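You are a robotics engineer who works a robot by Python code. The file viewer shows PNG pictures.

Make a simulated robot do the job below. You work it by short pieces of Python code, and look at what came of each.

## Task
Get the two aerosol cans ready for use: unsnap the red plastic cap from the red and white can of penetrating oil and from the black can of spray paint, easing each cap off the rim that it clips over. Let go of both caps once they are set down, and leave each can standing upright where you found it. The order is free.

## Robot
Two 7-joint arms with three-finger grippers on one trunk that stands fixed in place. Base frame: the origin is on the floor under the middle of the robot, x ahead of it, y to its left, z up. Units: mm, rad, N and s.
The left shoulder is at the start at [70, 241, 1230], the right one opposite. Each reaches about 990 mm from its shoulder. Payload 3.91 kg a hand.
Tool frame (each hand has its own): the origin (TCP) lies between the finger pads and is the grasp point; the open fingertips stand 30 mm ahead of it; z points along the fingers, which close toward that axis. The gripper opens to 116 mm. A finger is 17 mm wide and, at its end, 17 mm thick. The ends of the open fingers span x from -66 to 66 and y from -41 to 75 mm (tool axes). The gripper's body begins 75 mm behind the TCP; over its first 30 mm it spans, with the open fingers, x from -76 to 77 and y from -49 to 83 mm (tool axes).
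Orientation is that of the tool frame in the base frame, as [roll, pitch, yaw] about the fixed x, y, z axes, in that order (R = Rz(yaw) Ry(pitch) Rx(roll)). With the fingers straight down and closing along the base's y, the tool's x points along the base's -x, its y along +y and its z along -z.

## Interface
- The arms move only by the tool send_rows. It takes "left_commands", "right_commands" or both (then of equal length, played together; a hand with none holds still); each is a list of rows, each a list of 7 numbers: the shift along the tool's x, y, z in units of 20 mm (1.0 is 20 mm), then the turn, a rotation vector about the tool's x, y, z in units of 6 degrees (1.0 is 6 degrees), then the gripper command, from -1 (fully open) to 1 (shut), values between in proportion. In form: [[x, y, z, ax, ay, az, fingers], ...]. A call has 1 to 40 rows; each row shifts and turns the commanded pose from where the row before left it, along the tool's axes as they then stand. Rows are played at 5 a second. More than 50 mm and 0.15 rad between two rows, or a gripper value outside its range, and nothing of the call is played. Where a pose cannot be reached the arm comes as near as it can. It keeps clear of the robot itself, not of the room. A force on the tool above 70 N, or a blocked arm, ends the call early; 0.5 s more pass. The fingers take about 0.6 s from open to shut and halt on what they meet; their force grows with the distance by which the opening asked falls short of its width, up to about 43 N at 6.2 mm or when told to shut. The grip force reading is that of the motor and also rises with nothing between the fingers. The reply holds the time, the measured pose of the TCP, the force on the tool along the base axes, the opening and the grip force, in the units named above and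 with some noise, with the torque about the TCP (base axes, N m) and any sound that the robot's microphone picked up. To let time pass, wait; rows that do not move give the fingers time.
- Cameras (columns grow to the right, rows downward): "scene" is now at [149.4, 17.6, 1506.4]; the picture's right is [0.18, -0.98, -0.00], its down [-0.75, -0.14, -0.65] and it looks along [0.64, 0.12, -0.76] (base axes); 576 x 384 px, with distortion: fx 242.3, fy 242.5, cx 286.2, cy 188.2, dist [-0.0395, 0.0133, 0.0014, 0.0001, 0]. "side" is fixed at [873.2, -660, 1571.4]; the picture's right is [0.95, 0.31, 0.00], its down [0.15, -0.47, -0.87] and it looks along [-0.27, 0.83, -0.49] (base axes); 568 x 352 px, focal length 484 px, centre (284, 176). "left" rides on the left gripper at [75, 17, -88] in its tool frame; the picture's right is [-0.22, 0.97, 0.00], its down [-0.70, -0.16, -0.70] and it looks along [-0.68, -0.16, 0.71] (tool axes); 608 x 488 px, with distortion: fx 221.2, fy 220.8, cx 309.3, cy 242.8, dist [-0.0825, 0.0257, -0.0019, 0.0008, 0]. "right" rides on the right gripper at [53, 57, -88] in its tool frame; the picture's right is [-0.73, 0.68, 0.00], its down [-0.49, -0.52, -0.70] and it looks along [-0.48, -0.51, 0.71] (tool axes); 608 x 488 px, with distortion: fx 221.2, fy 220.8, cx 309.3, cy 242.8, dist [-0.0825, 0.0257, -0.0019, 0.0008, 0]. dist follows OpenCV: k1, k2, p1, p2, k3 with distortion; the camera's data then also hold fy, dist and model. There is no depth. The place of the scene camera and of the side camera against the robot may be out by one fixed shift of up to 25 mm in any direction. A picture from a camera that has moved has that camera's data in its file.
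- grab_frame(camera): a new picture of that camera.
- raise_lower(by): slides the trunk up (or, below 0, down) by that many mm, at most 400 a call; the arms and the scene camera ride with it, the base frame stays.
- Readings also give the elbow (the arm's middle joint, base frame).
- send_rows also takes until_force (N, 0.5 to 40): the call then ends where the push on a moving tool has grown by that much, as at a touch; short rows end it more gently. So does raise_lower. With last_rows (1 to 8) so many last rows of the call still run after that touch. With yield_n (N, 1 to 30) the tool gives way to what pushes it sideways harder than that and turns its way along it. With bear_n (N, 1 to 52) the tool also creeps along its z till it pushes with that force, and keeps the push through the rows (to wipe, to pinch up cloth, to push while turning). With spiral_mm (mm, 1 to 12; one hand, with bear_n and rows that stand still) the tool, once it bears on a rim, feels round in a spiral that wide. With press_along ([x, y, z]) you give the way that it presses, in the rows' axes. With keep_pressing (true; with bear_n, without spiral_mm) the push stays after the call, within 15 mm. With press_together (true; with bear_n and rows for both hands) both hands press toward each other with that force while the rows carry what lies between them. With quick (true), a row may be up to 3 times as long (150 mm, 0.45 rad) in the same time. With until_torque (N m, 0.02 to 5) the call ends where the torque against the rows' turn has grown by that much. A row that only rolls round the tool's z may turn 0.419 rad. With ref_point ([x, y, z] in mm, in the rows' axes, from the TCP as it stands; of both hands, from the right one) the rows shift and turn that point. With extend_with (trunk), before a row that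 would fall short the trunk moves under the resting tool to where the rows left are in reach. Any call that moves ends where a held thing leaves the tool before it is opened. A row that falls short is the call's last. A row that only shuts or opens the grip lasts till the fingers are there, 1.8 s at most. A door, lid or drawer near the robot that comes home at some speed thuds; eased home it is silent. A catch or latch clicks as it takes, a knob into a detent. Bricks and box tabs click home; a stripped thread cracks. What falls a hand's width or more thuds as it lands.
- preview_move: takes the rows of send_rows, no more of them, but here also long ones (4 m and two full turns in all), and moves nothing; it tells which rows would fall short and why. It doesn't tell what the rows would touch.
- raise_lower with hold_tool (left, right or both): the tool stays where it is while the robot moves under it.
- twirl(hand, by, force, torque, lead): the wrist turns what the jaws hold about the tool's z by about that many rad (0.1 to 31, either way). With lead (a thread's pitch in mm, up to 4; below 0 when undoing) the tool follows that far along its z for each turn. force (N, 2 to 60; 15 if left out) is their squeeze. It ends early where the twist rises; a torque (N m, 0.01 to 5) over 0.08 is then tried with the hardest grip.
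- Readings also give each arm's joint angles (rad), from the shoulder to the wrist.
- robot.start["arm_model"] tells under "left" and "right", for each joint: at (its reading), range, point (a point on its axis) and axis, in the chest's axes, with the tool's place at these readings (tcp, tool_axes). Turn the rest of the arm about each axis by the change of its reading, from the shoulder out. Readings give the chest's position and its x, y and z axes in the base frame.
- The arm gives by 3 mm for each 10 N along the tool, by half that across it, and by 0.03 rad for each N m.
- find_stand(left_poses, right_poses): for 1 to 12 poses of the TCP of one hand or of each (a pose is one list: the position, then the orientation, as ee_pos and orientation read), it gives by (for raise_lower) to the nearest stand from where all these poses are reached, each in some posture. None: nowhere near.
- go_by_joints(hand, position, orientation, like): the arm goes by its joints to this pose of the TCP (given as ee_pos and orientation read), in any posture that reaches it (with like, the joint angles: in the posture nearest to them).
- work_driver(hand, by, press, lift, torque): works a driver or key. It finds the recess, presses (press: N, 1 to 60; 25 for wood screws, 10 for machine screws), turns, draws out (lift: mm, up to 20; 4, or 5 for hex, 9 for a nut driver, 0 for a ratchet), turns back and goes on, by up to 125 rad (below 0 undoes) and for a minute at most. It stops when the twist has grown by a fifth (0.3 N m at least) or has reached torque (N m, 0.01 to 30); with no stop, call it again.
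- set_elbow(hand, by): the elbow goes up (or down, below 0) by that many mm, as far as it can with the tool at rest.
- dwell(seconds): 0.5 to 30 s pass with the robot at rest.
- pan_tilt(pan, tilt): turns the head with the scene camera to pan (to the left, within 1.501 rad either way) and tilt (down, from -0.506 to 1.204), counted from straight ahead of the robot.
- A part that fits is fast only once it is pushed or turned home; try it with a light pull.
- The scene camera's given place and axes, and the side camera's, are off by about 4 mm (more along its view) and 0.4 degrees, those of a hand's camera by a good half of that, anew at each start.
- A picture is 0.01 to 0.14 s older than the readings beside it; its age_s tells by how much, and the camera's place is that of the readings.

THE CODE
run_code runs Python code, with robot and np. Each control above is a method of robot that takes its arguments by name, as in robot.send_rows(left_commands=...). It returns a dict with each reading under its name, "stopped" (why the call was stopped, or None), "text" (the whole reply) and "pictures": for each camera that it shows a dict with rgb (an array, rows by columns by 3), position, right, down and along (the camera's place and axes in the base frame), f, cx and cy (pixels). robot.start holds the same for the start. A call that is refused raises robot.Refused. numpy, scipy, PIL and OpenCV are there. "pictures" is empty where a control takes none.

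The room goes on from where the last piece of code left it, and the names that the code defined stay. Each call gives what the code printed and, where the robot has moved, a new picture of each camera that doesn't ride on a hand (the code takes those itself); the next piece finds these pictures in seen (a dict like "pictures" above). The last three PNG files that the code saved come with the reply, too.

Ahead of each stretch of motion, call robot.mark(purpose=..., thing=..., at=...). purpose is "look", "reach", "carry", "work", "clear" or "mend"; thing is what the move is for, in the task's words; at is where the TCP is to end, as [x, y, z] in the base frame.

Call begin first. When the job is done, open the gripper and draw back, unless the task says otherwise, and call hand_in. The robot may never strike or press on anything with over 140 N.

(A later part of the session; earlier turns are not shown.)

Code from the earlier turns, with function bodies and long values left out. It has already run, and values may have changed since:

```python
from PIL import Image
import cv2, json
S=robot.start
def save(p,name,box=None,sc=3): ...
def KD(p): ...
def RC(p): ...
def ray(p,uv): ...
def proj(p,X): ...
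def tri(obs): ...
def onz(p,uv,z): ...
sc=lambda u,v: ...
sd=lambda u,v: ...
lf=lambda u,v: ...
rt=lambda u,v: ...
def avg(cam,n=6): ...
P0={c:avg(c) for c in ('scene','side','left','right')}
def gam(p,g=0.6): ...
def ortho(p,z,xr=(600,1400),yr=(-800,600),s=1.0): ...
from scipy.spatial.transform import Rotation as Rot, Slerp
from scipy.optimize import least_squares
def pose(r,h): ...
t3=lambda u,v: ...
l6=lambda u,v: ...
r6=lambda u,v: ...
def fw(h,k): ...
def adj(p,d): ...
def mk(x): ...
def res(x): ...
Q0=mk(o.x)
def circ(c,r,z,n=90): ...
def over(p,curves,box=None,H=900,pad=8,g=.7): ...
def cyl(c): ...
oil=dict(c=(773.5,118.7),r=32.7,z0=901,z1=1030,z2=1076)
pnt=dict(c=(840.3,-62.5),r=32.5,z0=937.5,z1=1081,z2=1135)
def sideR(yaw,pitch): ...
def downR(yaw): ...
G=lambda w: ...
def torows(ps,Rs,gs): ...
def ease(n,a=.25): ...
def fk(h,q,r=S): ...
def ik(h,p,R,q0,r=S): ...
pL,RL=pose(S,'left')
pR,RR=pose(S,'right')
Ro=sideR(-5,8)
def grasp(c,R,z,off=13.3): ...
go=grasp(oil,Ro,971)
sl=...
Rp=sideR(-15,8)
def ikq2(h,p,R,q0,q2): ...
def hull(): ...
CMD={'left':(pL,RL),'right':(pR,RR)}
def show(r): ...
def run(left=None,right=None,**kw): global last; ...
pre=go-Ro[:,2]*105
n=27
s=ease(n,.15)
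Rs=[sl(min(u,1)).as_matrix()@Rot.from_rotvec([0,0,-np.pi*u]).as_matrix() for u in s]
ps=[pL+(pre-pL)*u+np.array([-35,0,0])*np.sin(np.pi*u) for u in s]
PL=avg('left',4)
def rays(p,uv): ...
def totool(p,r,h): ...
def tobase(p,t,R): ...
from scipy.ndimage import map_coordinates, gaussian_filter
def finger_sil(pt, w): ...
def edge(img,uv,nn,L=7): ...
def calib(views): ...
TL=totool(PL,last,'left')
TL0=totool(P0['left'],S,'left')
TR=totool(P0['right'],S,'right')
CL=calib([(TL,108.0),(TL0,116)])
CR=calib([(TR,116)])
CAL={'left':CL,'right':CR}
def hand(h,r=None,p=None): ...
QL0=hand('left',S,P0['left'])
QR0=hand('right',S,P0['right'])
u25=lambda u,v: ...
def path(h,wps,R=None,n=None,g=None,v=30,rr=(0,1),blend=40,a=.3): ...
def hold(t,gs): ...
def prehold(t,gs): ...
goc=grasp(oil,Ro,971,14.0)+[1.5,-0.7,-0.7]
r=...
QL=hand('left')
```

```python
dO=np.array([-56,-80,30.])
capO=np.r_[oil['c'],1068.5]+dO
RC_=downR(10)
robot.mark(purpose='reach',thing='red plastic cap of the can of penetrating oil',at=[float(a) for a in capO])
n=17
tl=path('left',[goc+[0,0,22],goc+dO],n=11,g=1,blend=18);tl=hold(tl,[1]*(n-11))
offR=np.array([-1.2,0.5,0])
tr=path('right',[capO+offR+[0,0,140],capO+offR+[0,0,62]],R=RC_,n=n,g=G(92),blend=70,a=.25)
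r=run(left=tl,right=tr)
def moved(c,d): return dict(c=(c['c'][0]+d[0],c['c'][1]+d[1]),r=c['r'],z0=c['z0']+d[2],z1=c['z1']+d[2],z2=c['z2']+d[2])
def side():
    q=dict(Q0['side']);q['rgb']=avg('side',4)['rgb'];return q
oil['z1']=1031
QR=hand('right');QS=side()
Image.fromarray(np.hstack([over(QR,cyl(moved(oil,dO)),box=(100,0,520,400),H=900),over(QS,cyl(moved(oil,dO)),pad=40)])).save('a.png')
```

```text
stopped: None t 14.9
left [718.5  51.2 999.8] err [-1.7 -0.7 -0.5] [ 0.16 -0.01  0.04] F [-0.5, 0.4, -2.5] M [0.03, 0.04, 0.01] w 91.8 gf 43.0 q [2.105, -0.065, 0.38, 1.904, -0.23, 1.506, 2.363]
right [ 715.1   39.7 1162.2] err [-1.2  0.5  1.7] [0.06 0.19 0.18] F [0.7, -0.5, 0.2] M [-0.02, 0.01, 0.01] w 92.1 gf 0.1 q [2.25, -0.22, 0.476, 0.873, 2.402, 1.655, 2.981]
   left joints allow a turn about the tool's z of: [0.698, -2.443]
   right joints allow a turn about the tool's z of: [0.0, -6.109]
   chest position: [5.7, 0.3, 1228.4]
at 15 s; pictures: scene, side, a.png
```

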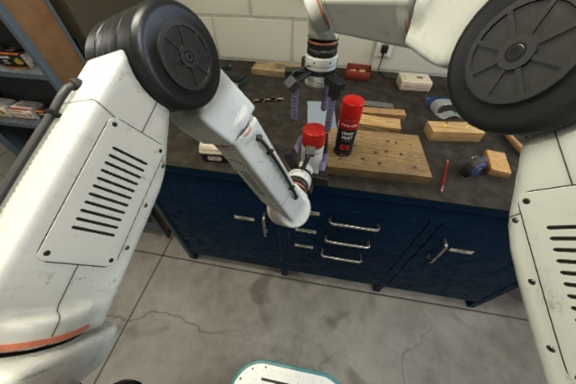

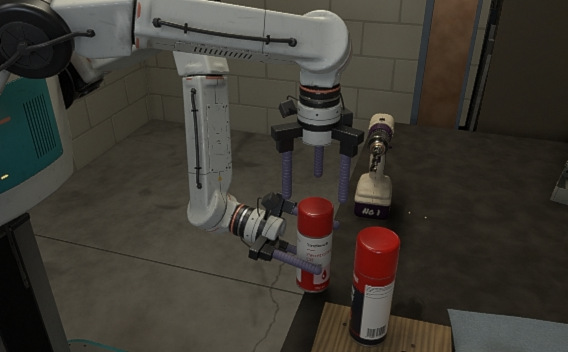

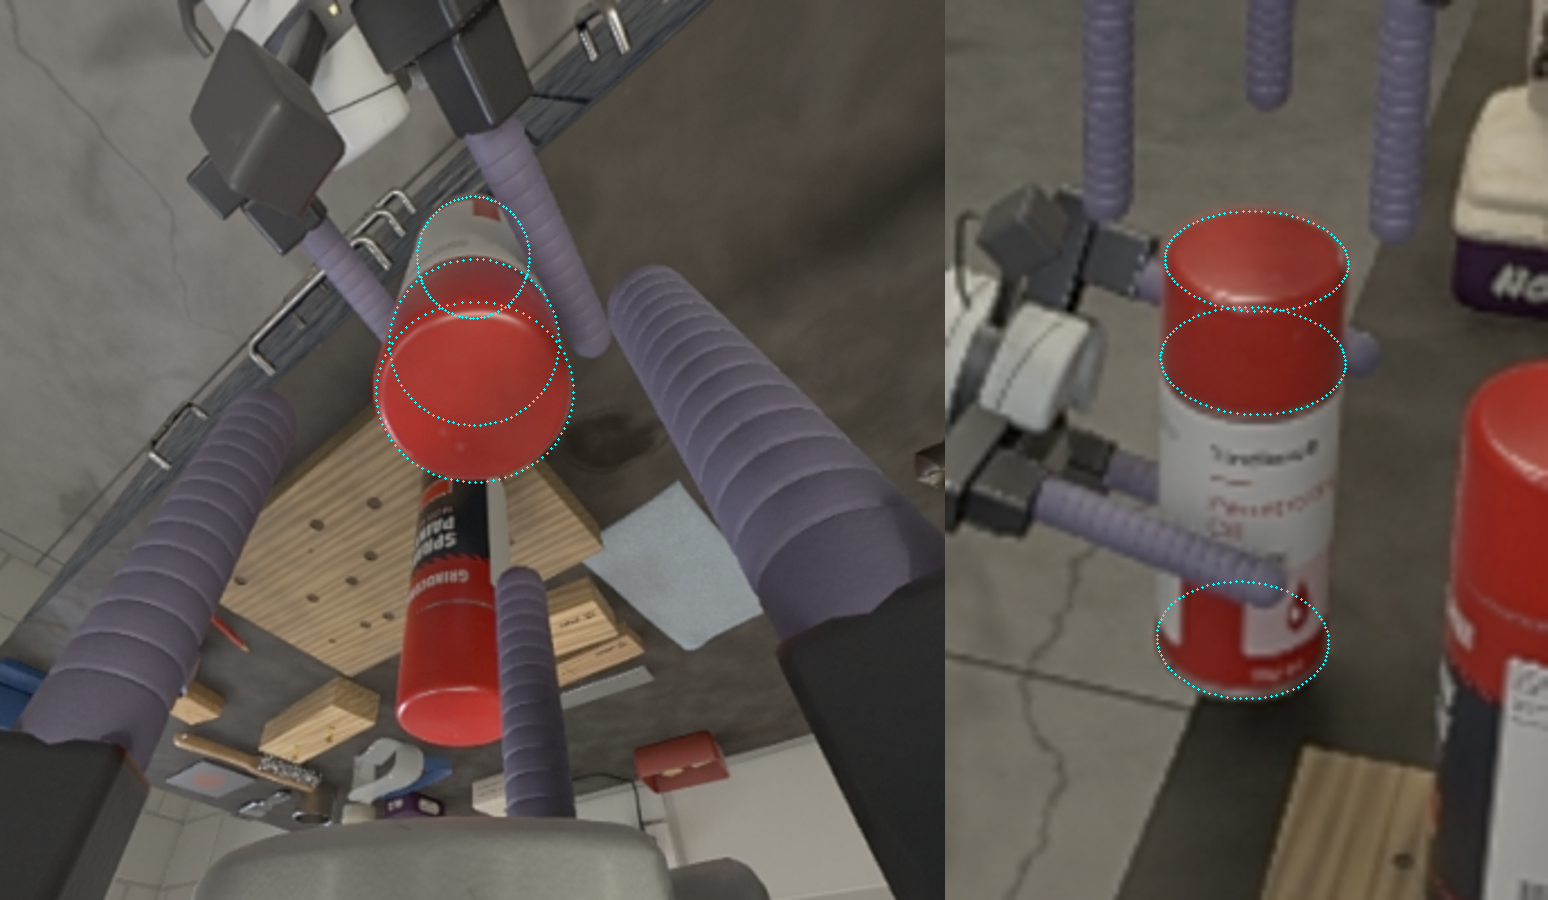

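```python
RC_=downR(25)
cO=CMD['right'][0]+[1.5,-1.0,-63]
r=run(right=path('right',[cO],R=RC_,n=7,g=G(82),rr=(0,.8)))
if not r['stopped'] and np.linalg.norm(r['right_wrist_force'])<3:
    r=run(right=hold(([cO],[RC_],[0]),[1]))
QR=hand('right');QS=side();QL=hand('left')
Image.fromarray(np.hstack([over(QL,cyl(moved(oil,dO)),box=(100,0,520,400),H=900),over(QS,cyl(moved(oil,dO)),pad=40)])).save('a.png')
```

```text
stopped: None t 16.8
left [ 718.8   51.3 1000.1] err [-1.4 -0.6 -0.2] [ 0.16 -0.01  0.1 ] F [-0.6, 0.3, -3.4] M [0.03, 0.03, -0.01] w 91.8 gf 42.9 q [2.107, -0.065, 0.38, 1.904, -0.23, 1.506, 2.363]
right [ 716.4   37.1 1098.9] err [-1.4 -1.1  1.4] [ 0.09 -0.15 -0.16] F [-0.2, 0.1, 1.0] M [-0.03, 0.02, 0.0] w 82.1 gf 0.0 q [2.189, -0.187, 0.522, 0.967, 2.37, 1.492, 2.838]
   right joints allow a turn about the tool's z of: [0.175, -5.934]
   chest position: [5.8, 0.4, 1228.4]
stopped: None t 18.0
left [ 718.    51.2 1000.1] err [-2.2 -0.7 -0.2] [ 0.09 -0.06 -0.13] F [-1.4, 1.2, -2.8] M [0.02, -0.13, -0.06] w 91.8 gf 42.7 q [2.105, -0.066, 0.379, 1.906, -0.234, 1.511, 2.365]
right [ 716.9   37.3 1098.9] err [-0.9 -0.9  1.4] [ 0.09 -0.15 -0.16] F [3.0, -0.3, 0.1] M [0.04, -0.09, 0.01] w 64.1 gf 42.6 q [2.187, -0.187, 0.522, 0.963, 2.368, 1.494, 2.838]
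   right joints allow a turn about the tool's z of: [0.175, -5.934]
   chest position: [5.7, 0.3, 1228.4]
at 18 s; pictures: scene, side, a.png
```

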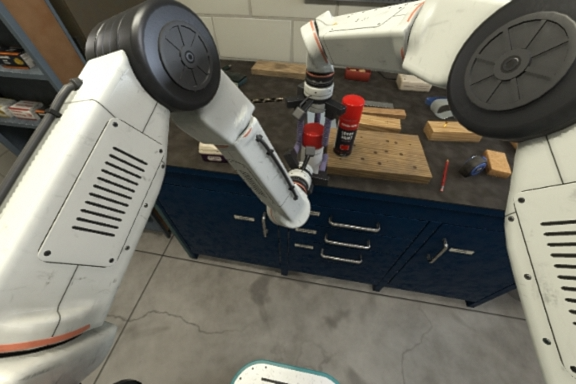

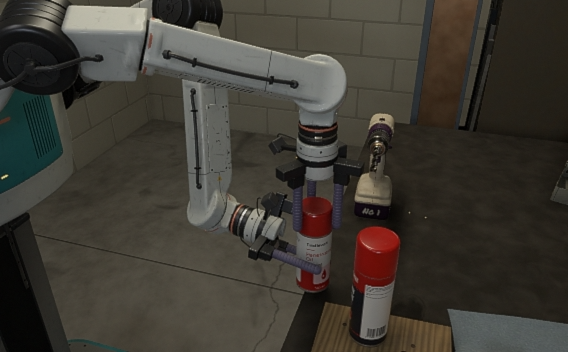

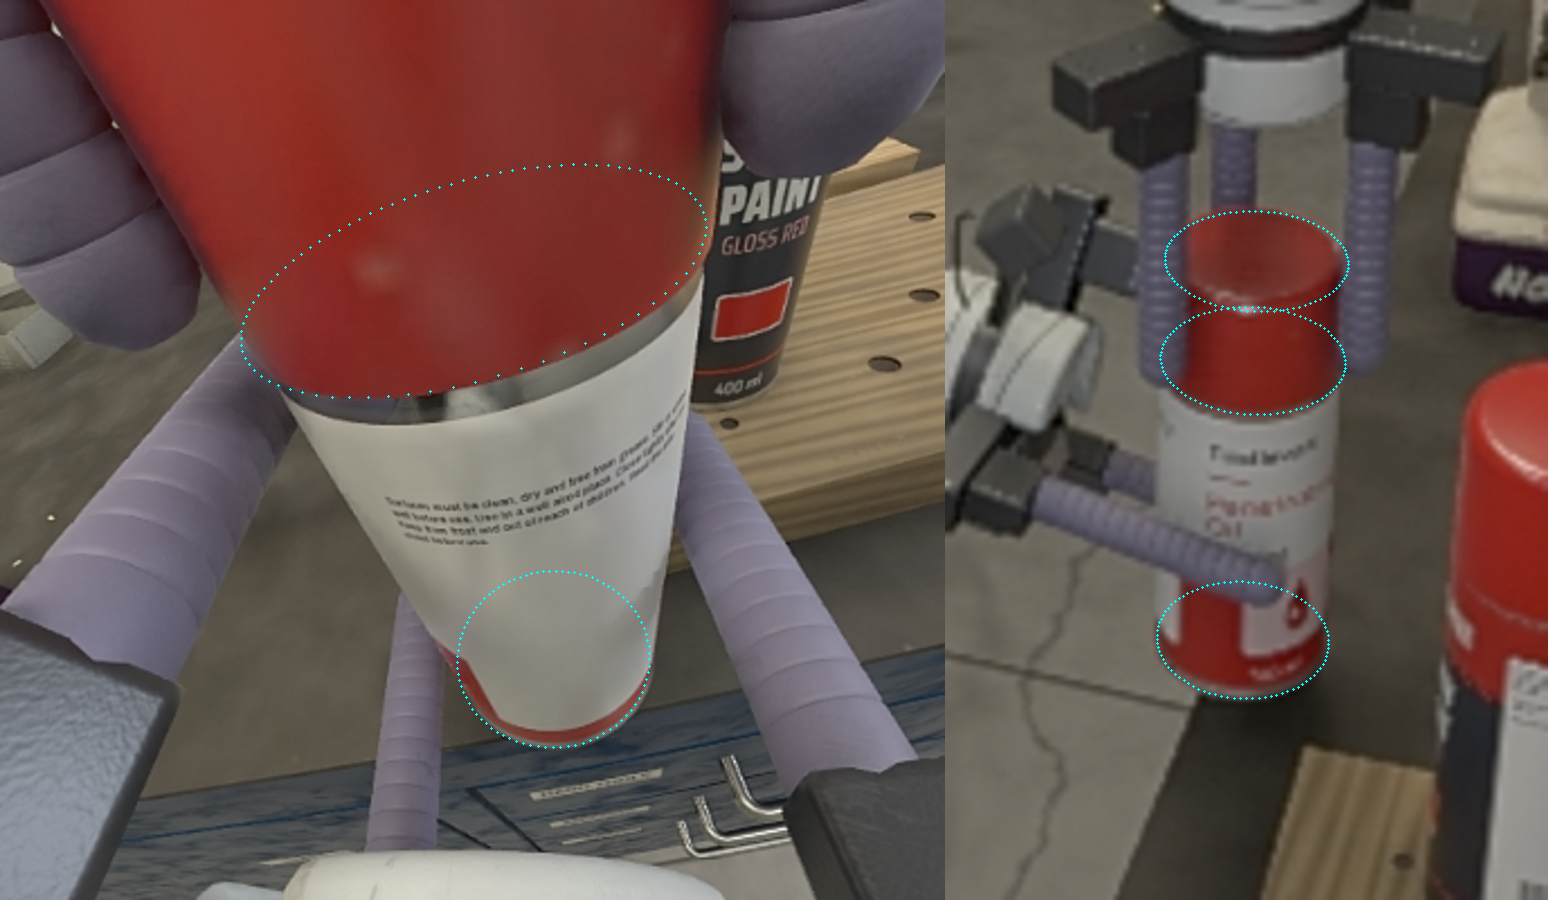

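```python
robot.mark(purpose='work',thing='red plastic cap of the can of penetrating oil',at=[float(a) for a in cO+[0,0,18]])
r=run(right=path('right',[cO+[0,0,18]],n=9,g=1,a=.15))
QS=side();QL=hand('left')
Image.fromarray(np.hstack([over(QL,cyl(moved(oil,dO)),box=(100,0,520,400),H=900),over(QS,cyl(moved(oil,dO)),pad=40)])).save('a.png')
```

```text
stopped: None t 20.1
left [ 718.9   51.4 1000.1] err [-1.3 -0.5 -0.2] [ 0.15  0.11 -0.02] F [-0.2, 0.4, -2.8] M [0.02, -0.02, 0.01] w 91.8 gf 42.4 q [2.107, -0.063, 0.38, 1.904, -0.23, 1.504, 2.363]
right [ 716.9   38.4 1116.5] err [-0.9  0.2  1. ] [-0.06 -0.09 -0.1 ] F [0.8, -0.8, -1.1] M [-0.01, -0.03, 0.01] w 64.1 gf 43.2 q [2.203, -0.188, 0.525, 0.942, 2.36, 1.539, 2.812]
   right joints allow a turn about the tool's z of: [0.175, -5.934]
   chest position: [5.8, 0.4, 1228.4]
   heard: pop
at 20 s; pictures: scene, side, a.png
```

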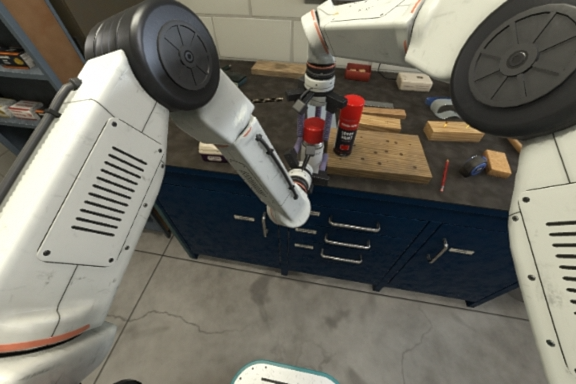

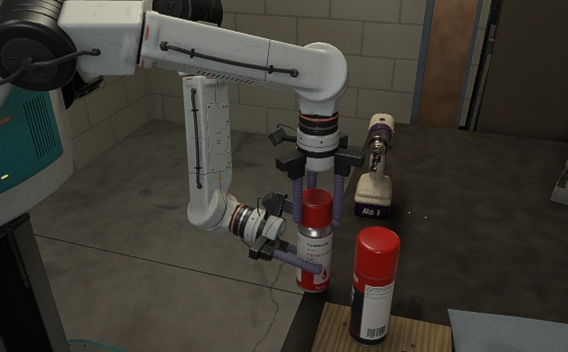

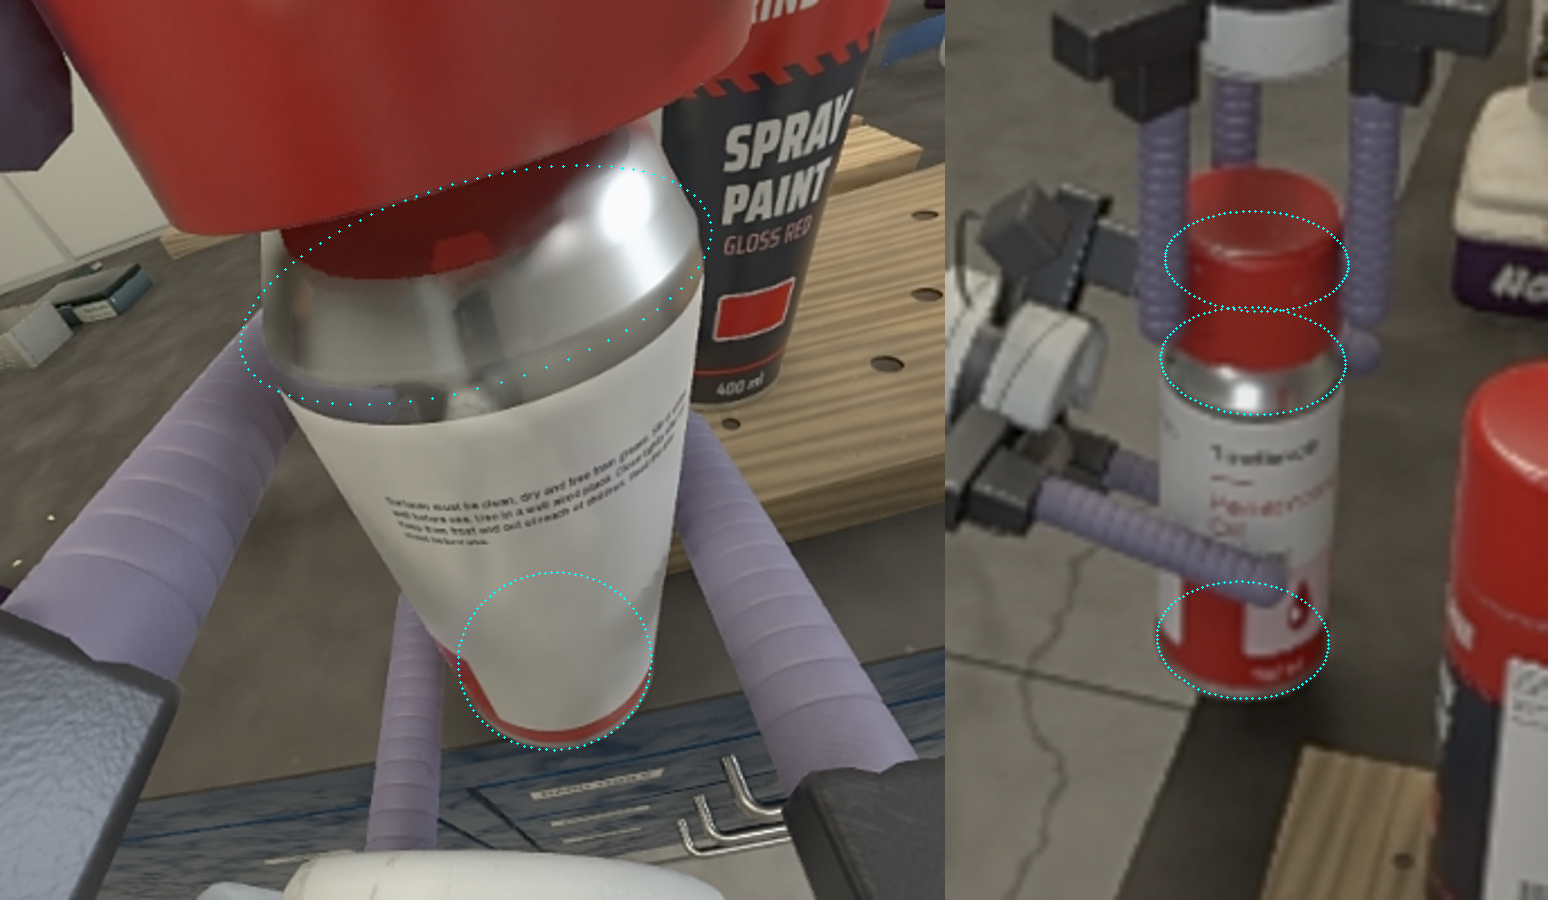

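```python
Image.fromarray(ortho(gam(QR0),901,xr=(600,1100),yr=(-800,100),s=1.6)).save('a.png')
Image.fromarray(ortho(gam(QR0),937,xr=(600,1100),yr=(-800,100),s=1.6)).save('b.png')
for tgt in([770,-455,939],[760,-470,939],[765,-545,939],[755,-540,939],[810,-280,975],[810,-190,975]):
    t=path('right',[cO+[0,0,70],[705,-150,1165],np.array(tgt)+[0,0,90],tgt],g=1)
    print(tgt,robot.preview_move(right_commands=torows(*t))['text'])
```

```text
[770, -455, 939] every row is in reach
[760, -470, 939] every row is in reach
[765, -545, 939] every row is in reach
[755, -540, 939] every row is in reach
[810, -280, 975] every row is in reach
[810, -190, 975] every row is in reach
at 20 s; pictures: scene, side, a.png, b.png
```

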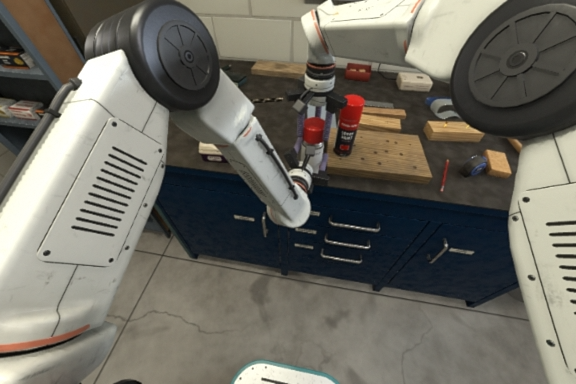

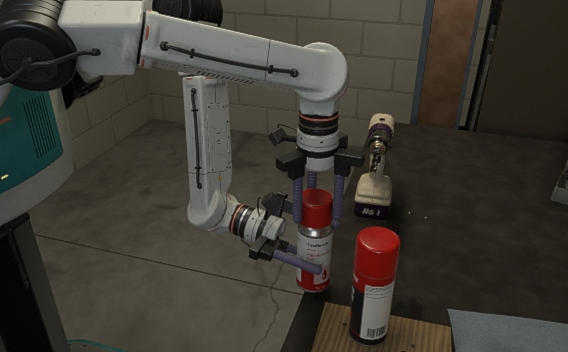

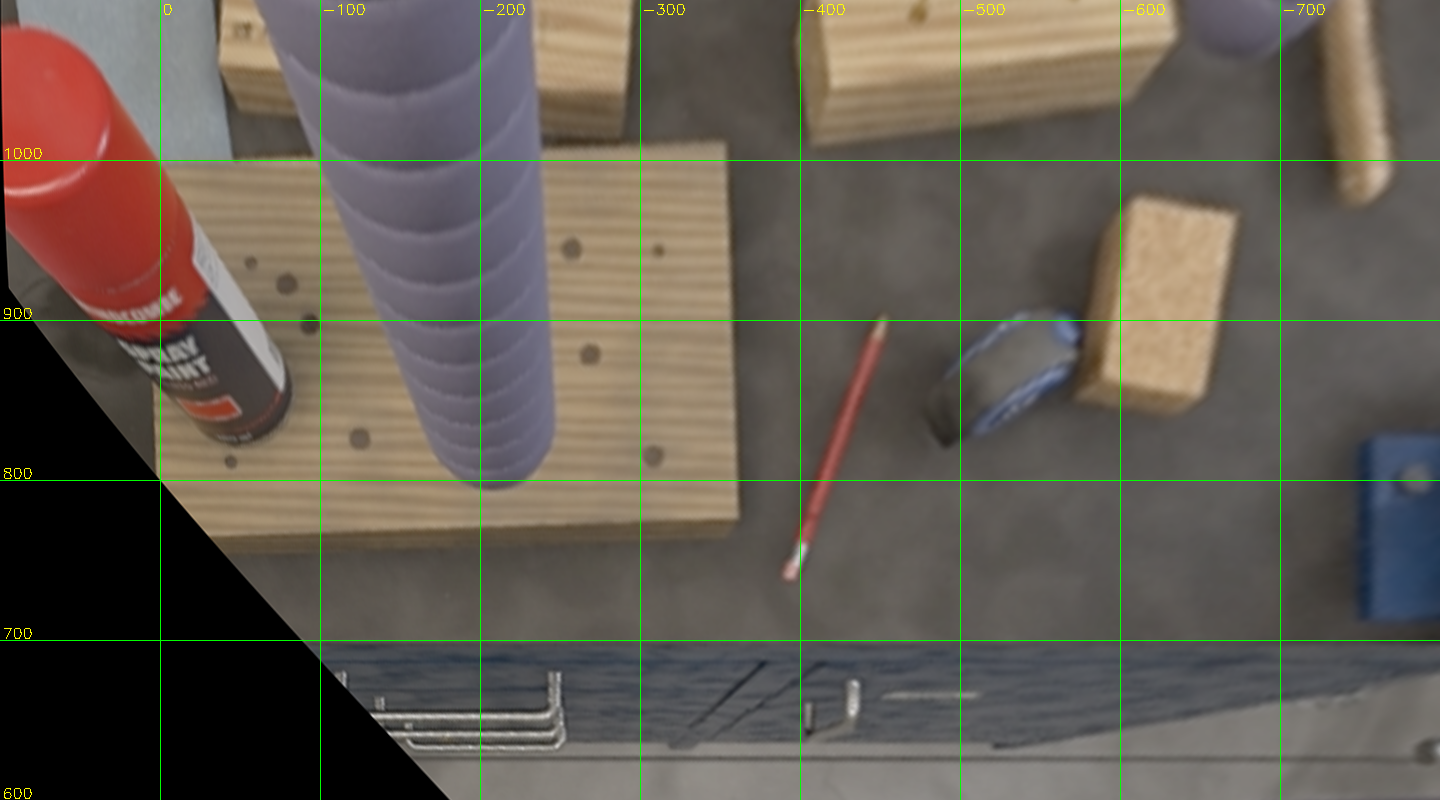

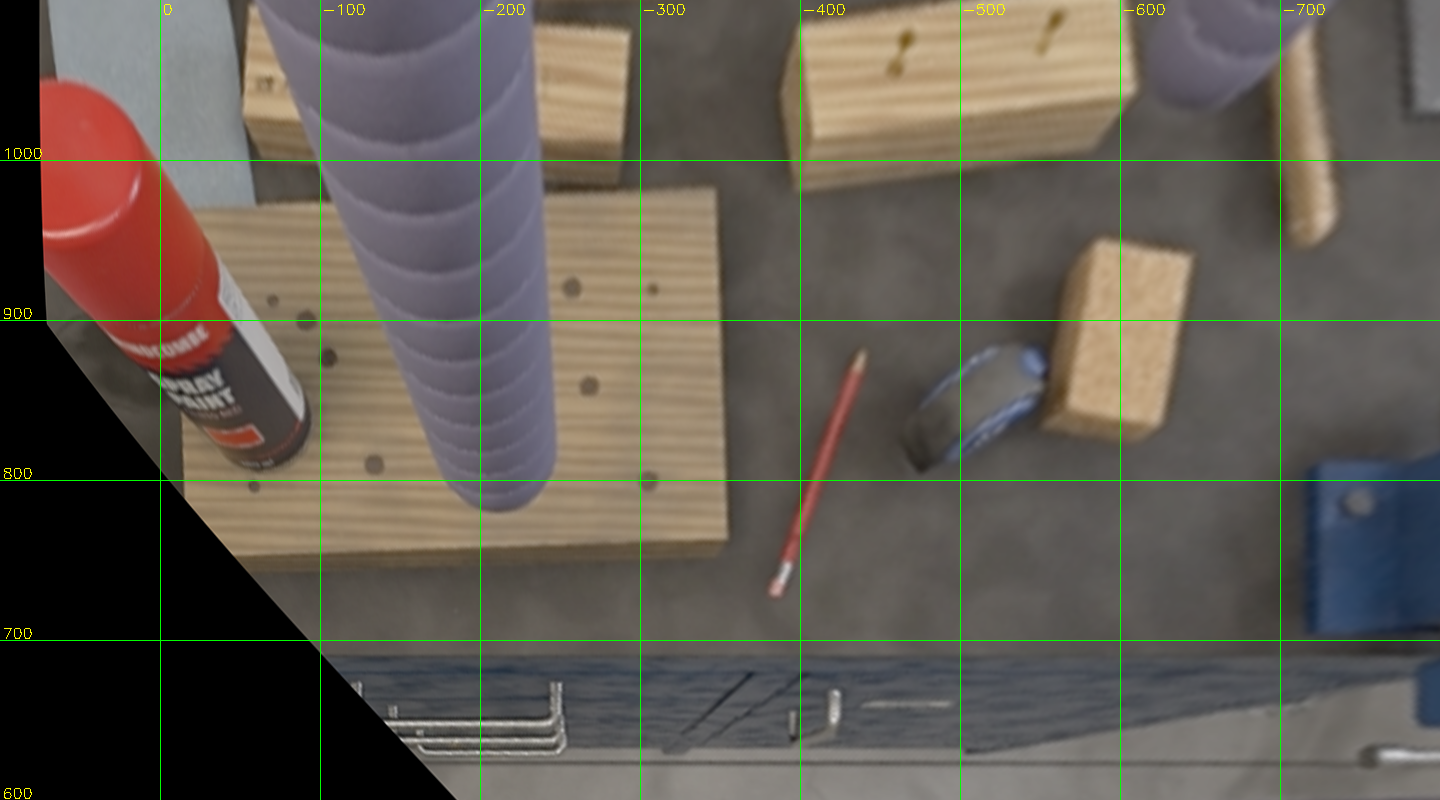

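```python
def cat(a,b): return a[0]+b[0][1:],a[1]+b[1][1:],list(a[2])+list(b[2][1:])
def pad(t,n): return hold(t,[t[2][-1]]*(n+1-len(t[0])))
plO=np.array([759,-548,938.])
robot.mark(purpose='carry',thing='red plastic cap of the can of penetrating oil',at=[float(a) for a in plO])
tr=path('right',[cO+[0,0,92],[715,-200,1150],plO+[0,0,90],plO+[0,0,6]],n=27,g=1,blend=[38,100,55],a=.25)
tl=pad(prehold(path('left',[goc+[0,0,26],goc+[0,0,-0.3]],n=13,g=1,blend=18,a=.45),[1]*8),27)
for p in tr[0][:8]: print(p.round(1))
r=run(left=tl,right=tr)
QR=hand('right');QL=hand('left')
Image.fromarray(np.hstack([over(QL,cyl(oil),box=(50,0,560,450),H=800),over(QR,[circ(r['right_ee_pos'],32.7,901)],box=(50,0,560,450),H=800)])).save('a.png')
```

```text
[ 717.8   38.2 1115.5]
[ 717.8   38.2 1119.4]
[ 717.8   38.2 1130.8]
[ 717.8   38.2 1149.2]
[ 717.7   33.5 1172.8]
[ 717.5    8.5 1184.1]
[ 717.1  -23.1 1179.3]
[ 716.7  -56.1 1173.9]
stopped: None t 26.6
left [774.2 130.9 970.9] err [-2.  -1.   0.9] [ 0.23  0.1  -0.02] F [0.0, -0.5, -2.7] M [0.05, 0.0, 0.03] w 91.8 gf 42.6 q [2.014, 0.063, 0.264, 1.763, -0.379, 1.375, 2.478]
right [ 759.3 -546.9  943.5] err [ 0.3  1.1 -0.5] [ 0.05 -0.04 -0.1 ] F [0.6, 1.0, 0.3] M [0.0, 0.02, 0.01] w 64.1 gf 42.6 q [1.778, 0.527, 0.328, 0.545, 2.262, 1.484, 1.97]
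   left joints allow a turn about the tool's z of: [1.047, -2.269]
   right joints allow a turn about the tool's z of: [1.047, -4.887]
   chest position: [6.8, -1.1, 1227.7]
at 27 s; pictures: scene, side, a.png
```

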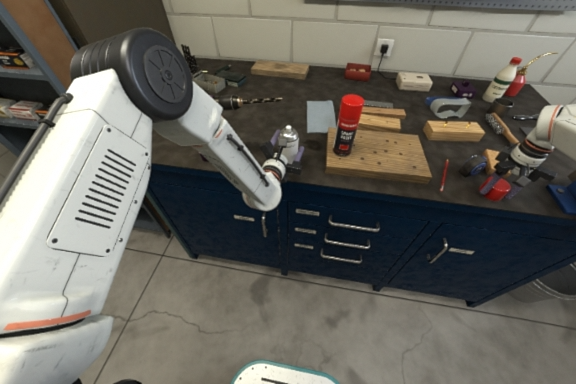

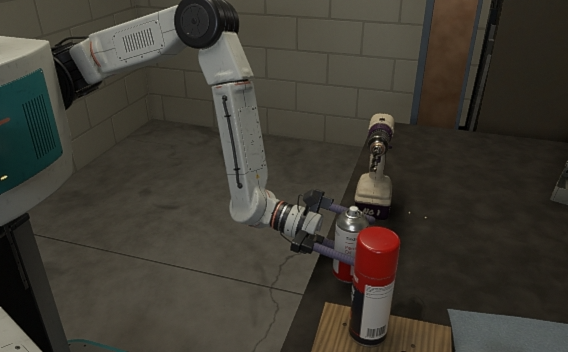

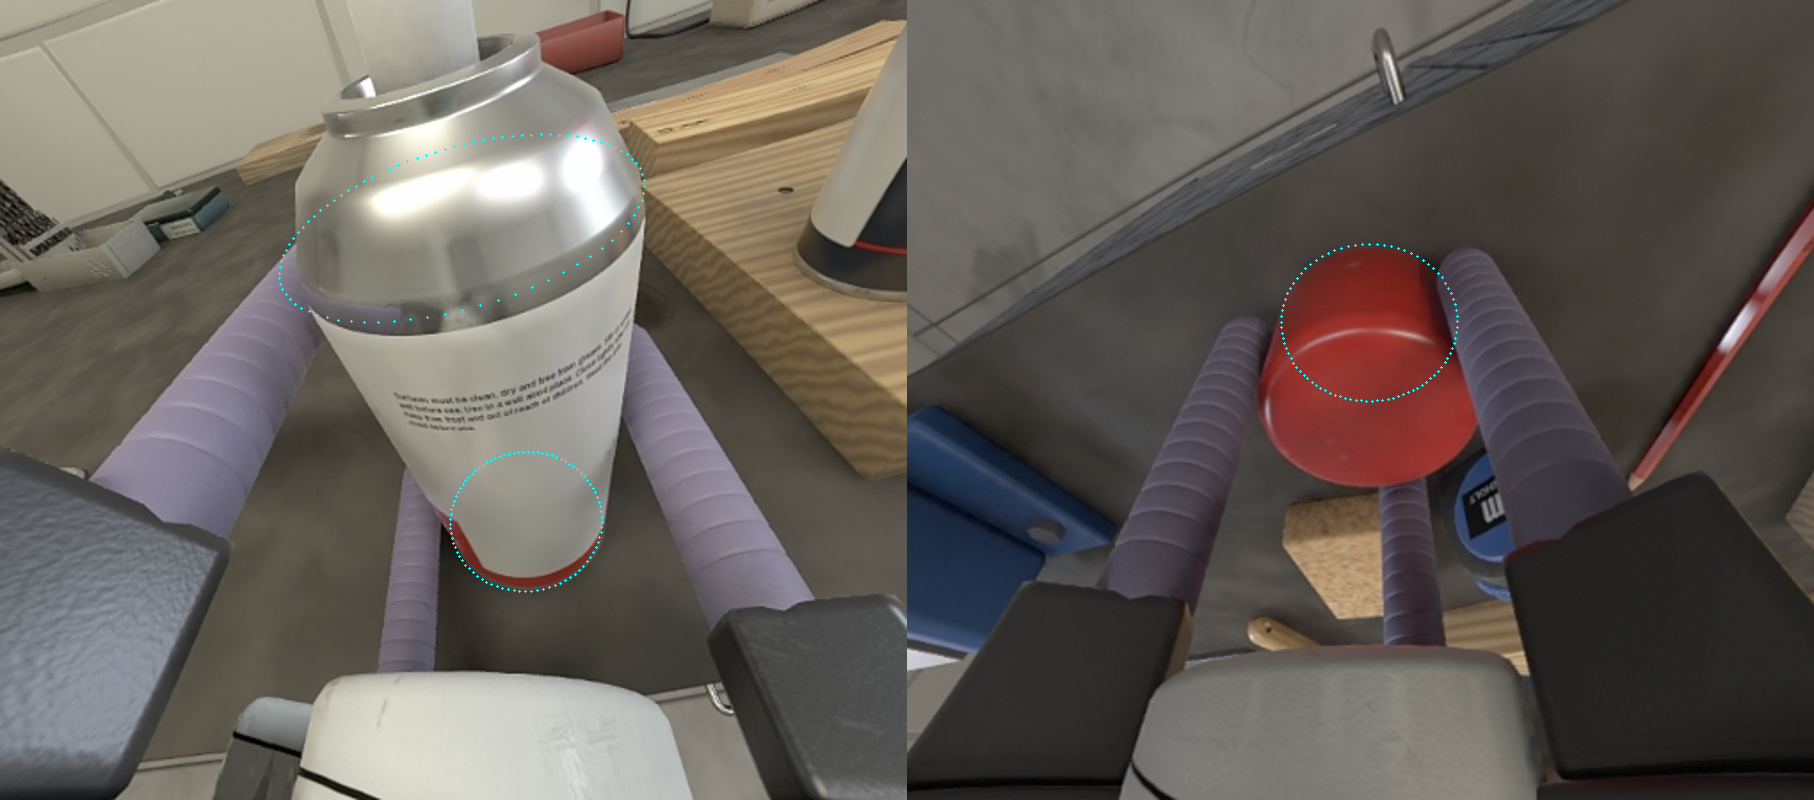

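```python
r=run(left=path('left',[goc+[0,0,-1.2]],n=4,g=1),right=path('right',[plO+[0,0,0.3]],n=4,g=1))
```

```text
stopped: None t 27.6
left [775.4 133.  970.3] err [-0.8  1.1  1.2] [0.23 0.04 0.03] F [-0.2, 0.0, -3.0] M [0.04, 0.03, 0.0] w 91.8 gf 42.2 q [2.014, 0.065, 0.264, 1.761, -0.38, 1.375, 2.478]
right [ 759.1 -547.6  937.9] err [ 0.1  0.4 -0.4] [ 0.1  -0.14 -0.1 ] F [-0.7, 0.2, -0.9] M [0.05, 0.01, 0.0] w 64.1 gf 43.5 q [1.768, 0.527, 0.333, 0.538, 2.265, 1.478, 1.97]
   left joints allow a turn about the tool's z of: [1.047, -2.269]
   right joints allow a turn about the tool's z of: [1.047, -4.887]
   chest position: [7.0, -1.3, 1227.7]
at 28 s; pictures: scene, side
```

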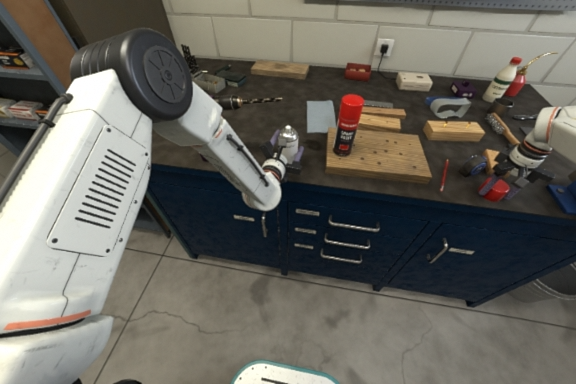

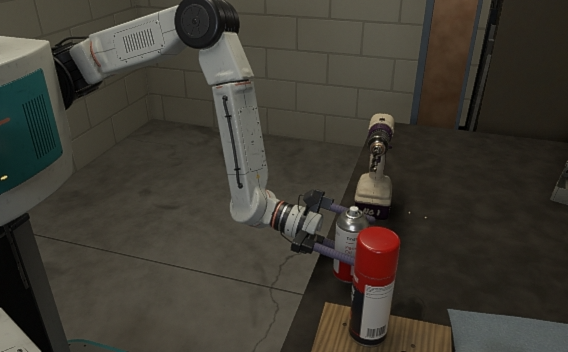

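```python
r=run(left=path('left',[goc+[0,0,-3.6]],n=3,g=1,a=.01),until_force=2)
rl=r
r=run(right=path('right',[plO+[0,0,-3.7]],n=4,g=1,a=.01),until_force=2)
```

```text
stopped: stopped in row 3 (left hand): the force on the tool changed by as much as was asked; the commanded pose now lies on the row's line, as far along as the tool got t 28.7
left [775.4 132.8 970. ] err [-0.8  0.9  3.3] [0.24 0.04 0.09] F [-0.3, 0.1, -3.6] M [0.04, 0.01, 0.01] w 91.8 gf 42.2 q [2.012, 0.065, 0.264, 1.761, -0.382, 1.374, 2.478]
right [ 759.  -547.6  937.7] err [ 0.   0.4 -0.6] [ 0.1  -0.14 -0.1 ] F [-0.1, -1.1, 0.0] M [0.0, -0.01, 0.03] w 64.1 gf 42.2 q [1.768, 0.527, 0.333, 0.538, 2.265, 1.478, 1.97]
   left joints allow a turn about the tool's z of: [1.047, -2.269]
   chest position: [6.9, -1.3, 1227.6]
   stopped in row 3 (left hand): the force on the tool changed by as much as was asked; the commanded pose now lies on the row's line, as far along as the tool got
stopped: stopped in row 3 (right hand): the force on the tool changed by as much as was asked; the commanded pose now lies on the row's line, as far along as the tool got t 29.8
left [775.5 132.8 970.1] err [-0.7  0.9  3.4] [ 0.23  0.04 -0.02] F [-0.2, 0.0, -2.8] M [0.03, -0.02, -0.03] w 91.8 gf 42.5 q [2.012, 0.065, 0.264, 1.759, -0.382, 1.375, 2.478]
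right [ 759.1 -547.8  937.7] err [0.1 0.2 3.4] [ 0.1  -0.14 -0.1 ] F [0.3, -1.5, 0.0] M [-0.02, 0.0, 0.0] w 64.1 gf 42.7 q [1.77, 0.527, 0.333, 0.543, 2.264, 1.475, 1.976]
   right joints allow a turn about the tool's z of: [1.047, -4.887]
   chest position: [6.9, -1.3, 1227.7]
   stopped in row 3 (right hand): the force on the tool changed by as much as was asked; the commanded pose now lies on the row's line, as far along as the tool got
at 30 s; pictures: scene, side
```

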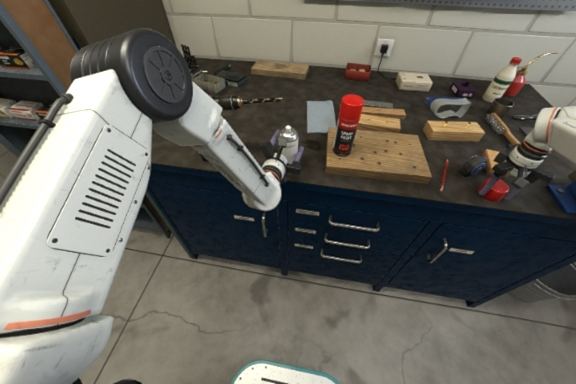

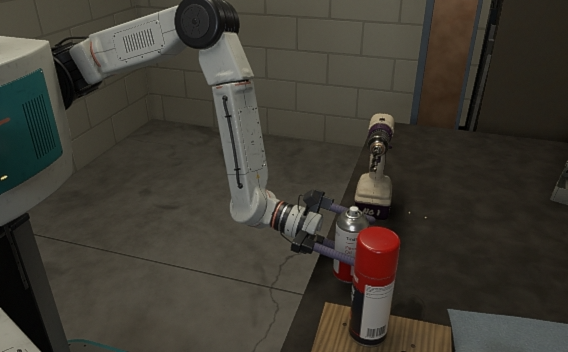

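```python
CMD['left']=(np.r_[goc[:2],970.0],Ro);CMD['right']=(np.r_[plO[:2],937.9],RC_)
pnt=dict(c=(840.5,-63.8),r=32.6,z0=937,z1=1081.5,z2=1135)
offL=np.array([1.2,-0.3,-0.3])
gp=grasp(pnt,Rp,1016,14.0)+offL
dP=np.array([-85,8,28.]);capP=np.r_[pnt['c'],1120]+dP
p0=CMD['left'][0]
tl=path('left',[p0-Ro[:,2]*112-Ro[:,1]*2,gp-Rp[:,2]*185,gp-Rp[:,2]*110],R=Rp,n=22,g=G(108),blend=[45,55],rr=(.3,.75),a=.3)
tr=path('right',[plO+[0,0,110],[745,-260,1205],capP+[0,0,72]],n=22,g=G(88),blend=[55,120],a=.25)
def hullw(w):
    pts=[]
    for a in np.radians([90,210,330]):
        u=np.array([np.cos(a),np.sin(a),0])
        for z in np.linspace(21.5,-75,12):pts.append(np.r_[u*(w/2+8.5)+[0,0,z],8.5])
        for z in(-85,-115):pts.append(np.r_[u*70+[0,0,z],17])
    return np.array(pts)
Hh=hullw(108)
for p,R in zip(*tl[:2]):
    X=Hh[:,:3]@R.T+p
    print(p.round(),'oil',round((np.linalg.norm(X[:,:2]-oil['c'],axis=1)-Hh[:,3]-32.7).min(),1),'low',round((X[:,2]-Hh[:,3]).min(),1))
print(robot.preview_move(left_commands=torows(*tl),right_commands=torows(*tr))['text'])
```

```text
[776. 132. 970.] oil 3.5 low 904.8
[774. 132. 970.] oil 3.6 low 905.1
[768. 133. 971.] oil 3.7 low 906.0
[758. 134. 973.] oil 3.9 low 907.4
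[745. 135. 974.] oil 4.1 low 909.2
[729. 137. 977.] oil 7.3 low 911.4
[712. 139. 979.] oil 15.8 low 913.8
[695. 139. 982.] oil 26.9 low 917.0
[679. 133. 987.] oil 35.0 low 922.1
[669. 120. 994.] oil 36.2 low 929.0
[ 667.  103. 1001.] oil 33.6 low 935.7
[ 667.   86. 1007.] oil 32.1 low 942.1
[ 667.   70. 1014.] oil 34.8 low 948.5
[ 667.   53. 1020.] oil 41.2 low 954.9
[ 669.   36. 1026.] oil 50.0 low 961.1
[ 673.   20. 1031.] oil 58.6 low 966.3
[ 683.    5. 1035.] oil 65.3 low 969.7
[ 696.   -7. 1036.] oil 69.5 low 970.7
[ 710.  -14. 1035.] oil 71.8 low 969.9
[ 722.  -18. 1034.] oil 72.5 low 968.4
[ 732.  -20. 1032.] oil 72.5 low 967.0
[ 738.  -22. 1031.] oil 72.5 low 966.1
[ 740.  -22. 1031.] oil 72.5 low 965.8
every row is in reach
at 30 s; pictures: scene, side
```

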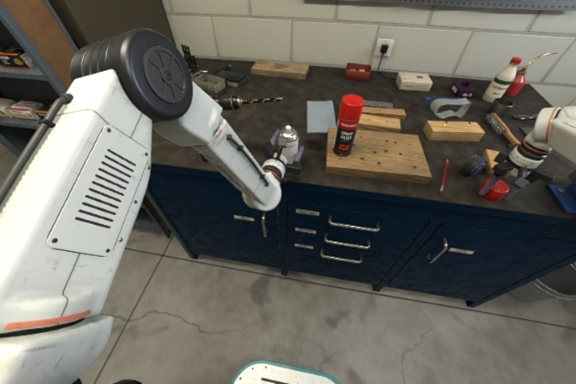

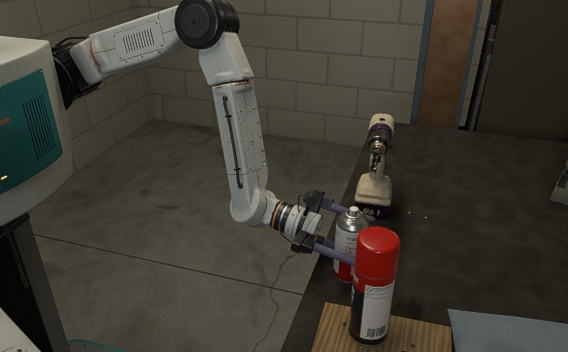

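```python
robot.mark(purpose='clear',thing='can of penetrating oil and its red plastic cap',at=[float(a) for a in p0])
r=run(left=hold(([p0],[Ro],[0]),[G(108)]),right=hold(([CMD['right'][0]],[RC_],[0]),[G(88)]))
assert not r['stopped'] and r['left_gripper_width']>105 and r['right_gripper_width']>82
robot.mark(purpose='reach',thing='black can of spray paint',at=[float(a) for a in gp])
r=run(left=tl,right=tr)
QR=hand('right');QL=hand('left');QS=side()
Image.fromarray(np.hstack([over(QL,cyl(pnt),box=(200,0,420,270),H=1000),over(QS,cyl(pnt)+cyl(oil),H=1000,pad=15)])).save('a.png')
Image.fromarray(over(QR,cyl(pnt)+cyl(oil),box=(0,0,608,488),H=1100)).save('b.png')
```

```text
stopped: None t 30.8
left [775.6 132.7 970.1] err [-0.6  0.8  0.1] [0.3  0.21 0.14] F [-0.2, -0.4, 0.6] M [0.01, 0.01, -0.03] w 107.7 gf 0.0 q [2.012, 0.065, 0.265, 1.759, -0.38, 1.372, 2.477]
right [ 759.7 -546.5  937.2] err [ 0.7  1.5 -0.7] [ 0.11 -0.01 -0.1 ] F [0.3, -0.7, 0.9] M [0.0, 0.01, 0.01] w 88.2 gf 0.1 q [1.759, 0.524, 0.335, 0.524, 2.265, 1.487, 1.965]
   left joints allow a turn about the tool's z of: [1.047, -2.269]
   right joints allow a turn about the tool's z of: [1.047, -4.887]
   chest position: [6.5, -1.3, 1227.7]
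stopped: None t 36.2
left [ 738.7  -20.4 1031.5] err [-1.4  2.   0.5] [ 0.41  0.19 -0.23] F [0.9, 0.5, -1.0] M [-0.01, -0.01, 0.03] w 107.7 gf 0.1 q [2.124, -0.059, 0.461, 1.817, -0.269, 1.307, 2.375]
right [ 755.8  -55.1 1220.6] err [0.3 0.7 0.6] [ 0.11 -0.01 -0.1 ] F [-1.2, 0.5, -0.5] M [0.03, 0.01, -0.02] w 88.2 gf 0.1 q [2.211, -0.101, 0.469, 0.696, 2.229, 1.876, 2.482]
   left joints allow a turn about the tool's z of: [0.698, -2.618]
   right joints allow a turn about the tool's z of: [0.524, -5.411]
   chest position: [4.7, -0.3, 1229.0]
at 36 s; pictures: scene, side, a.png, b.png
```

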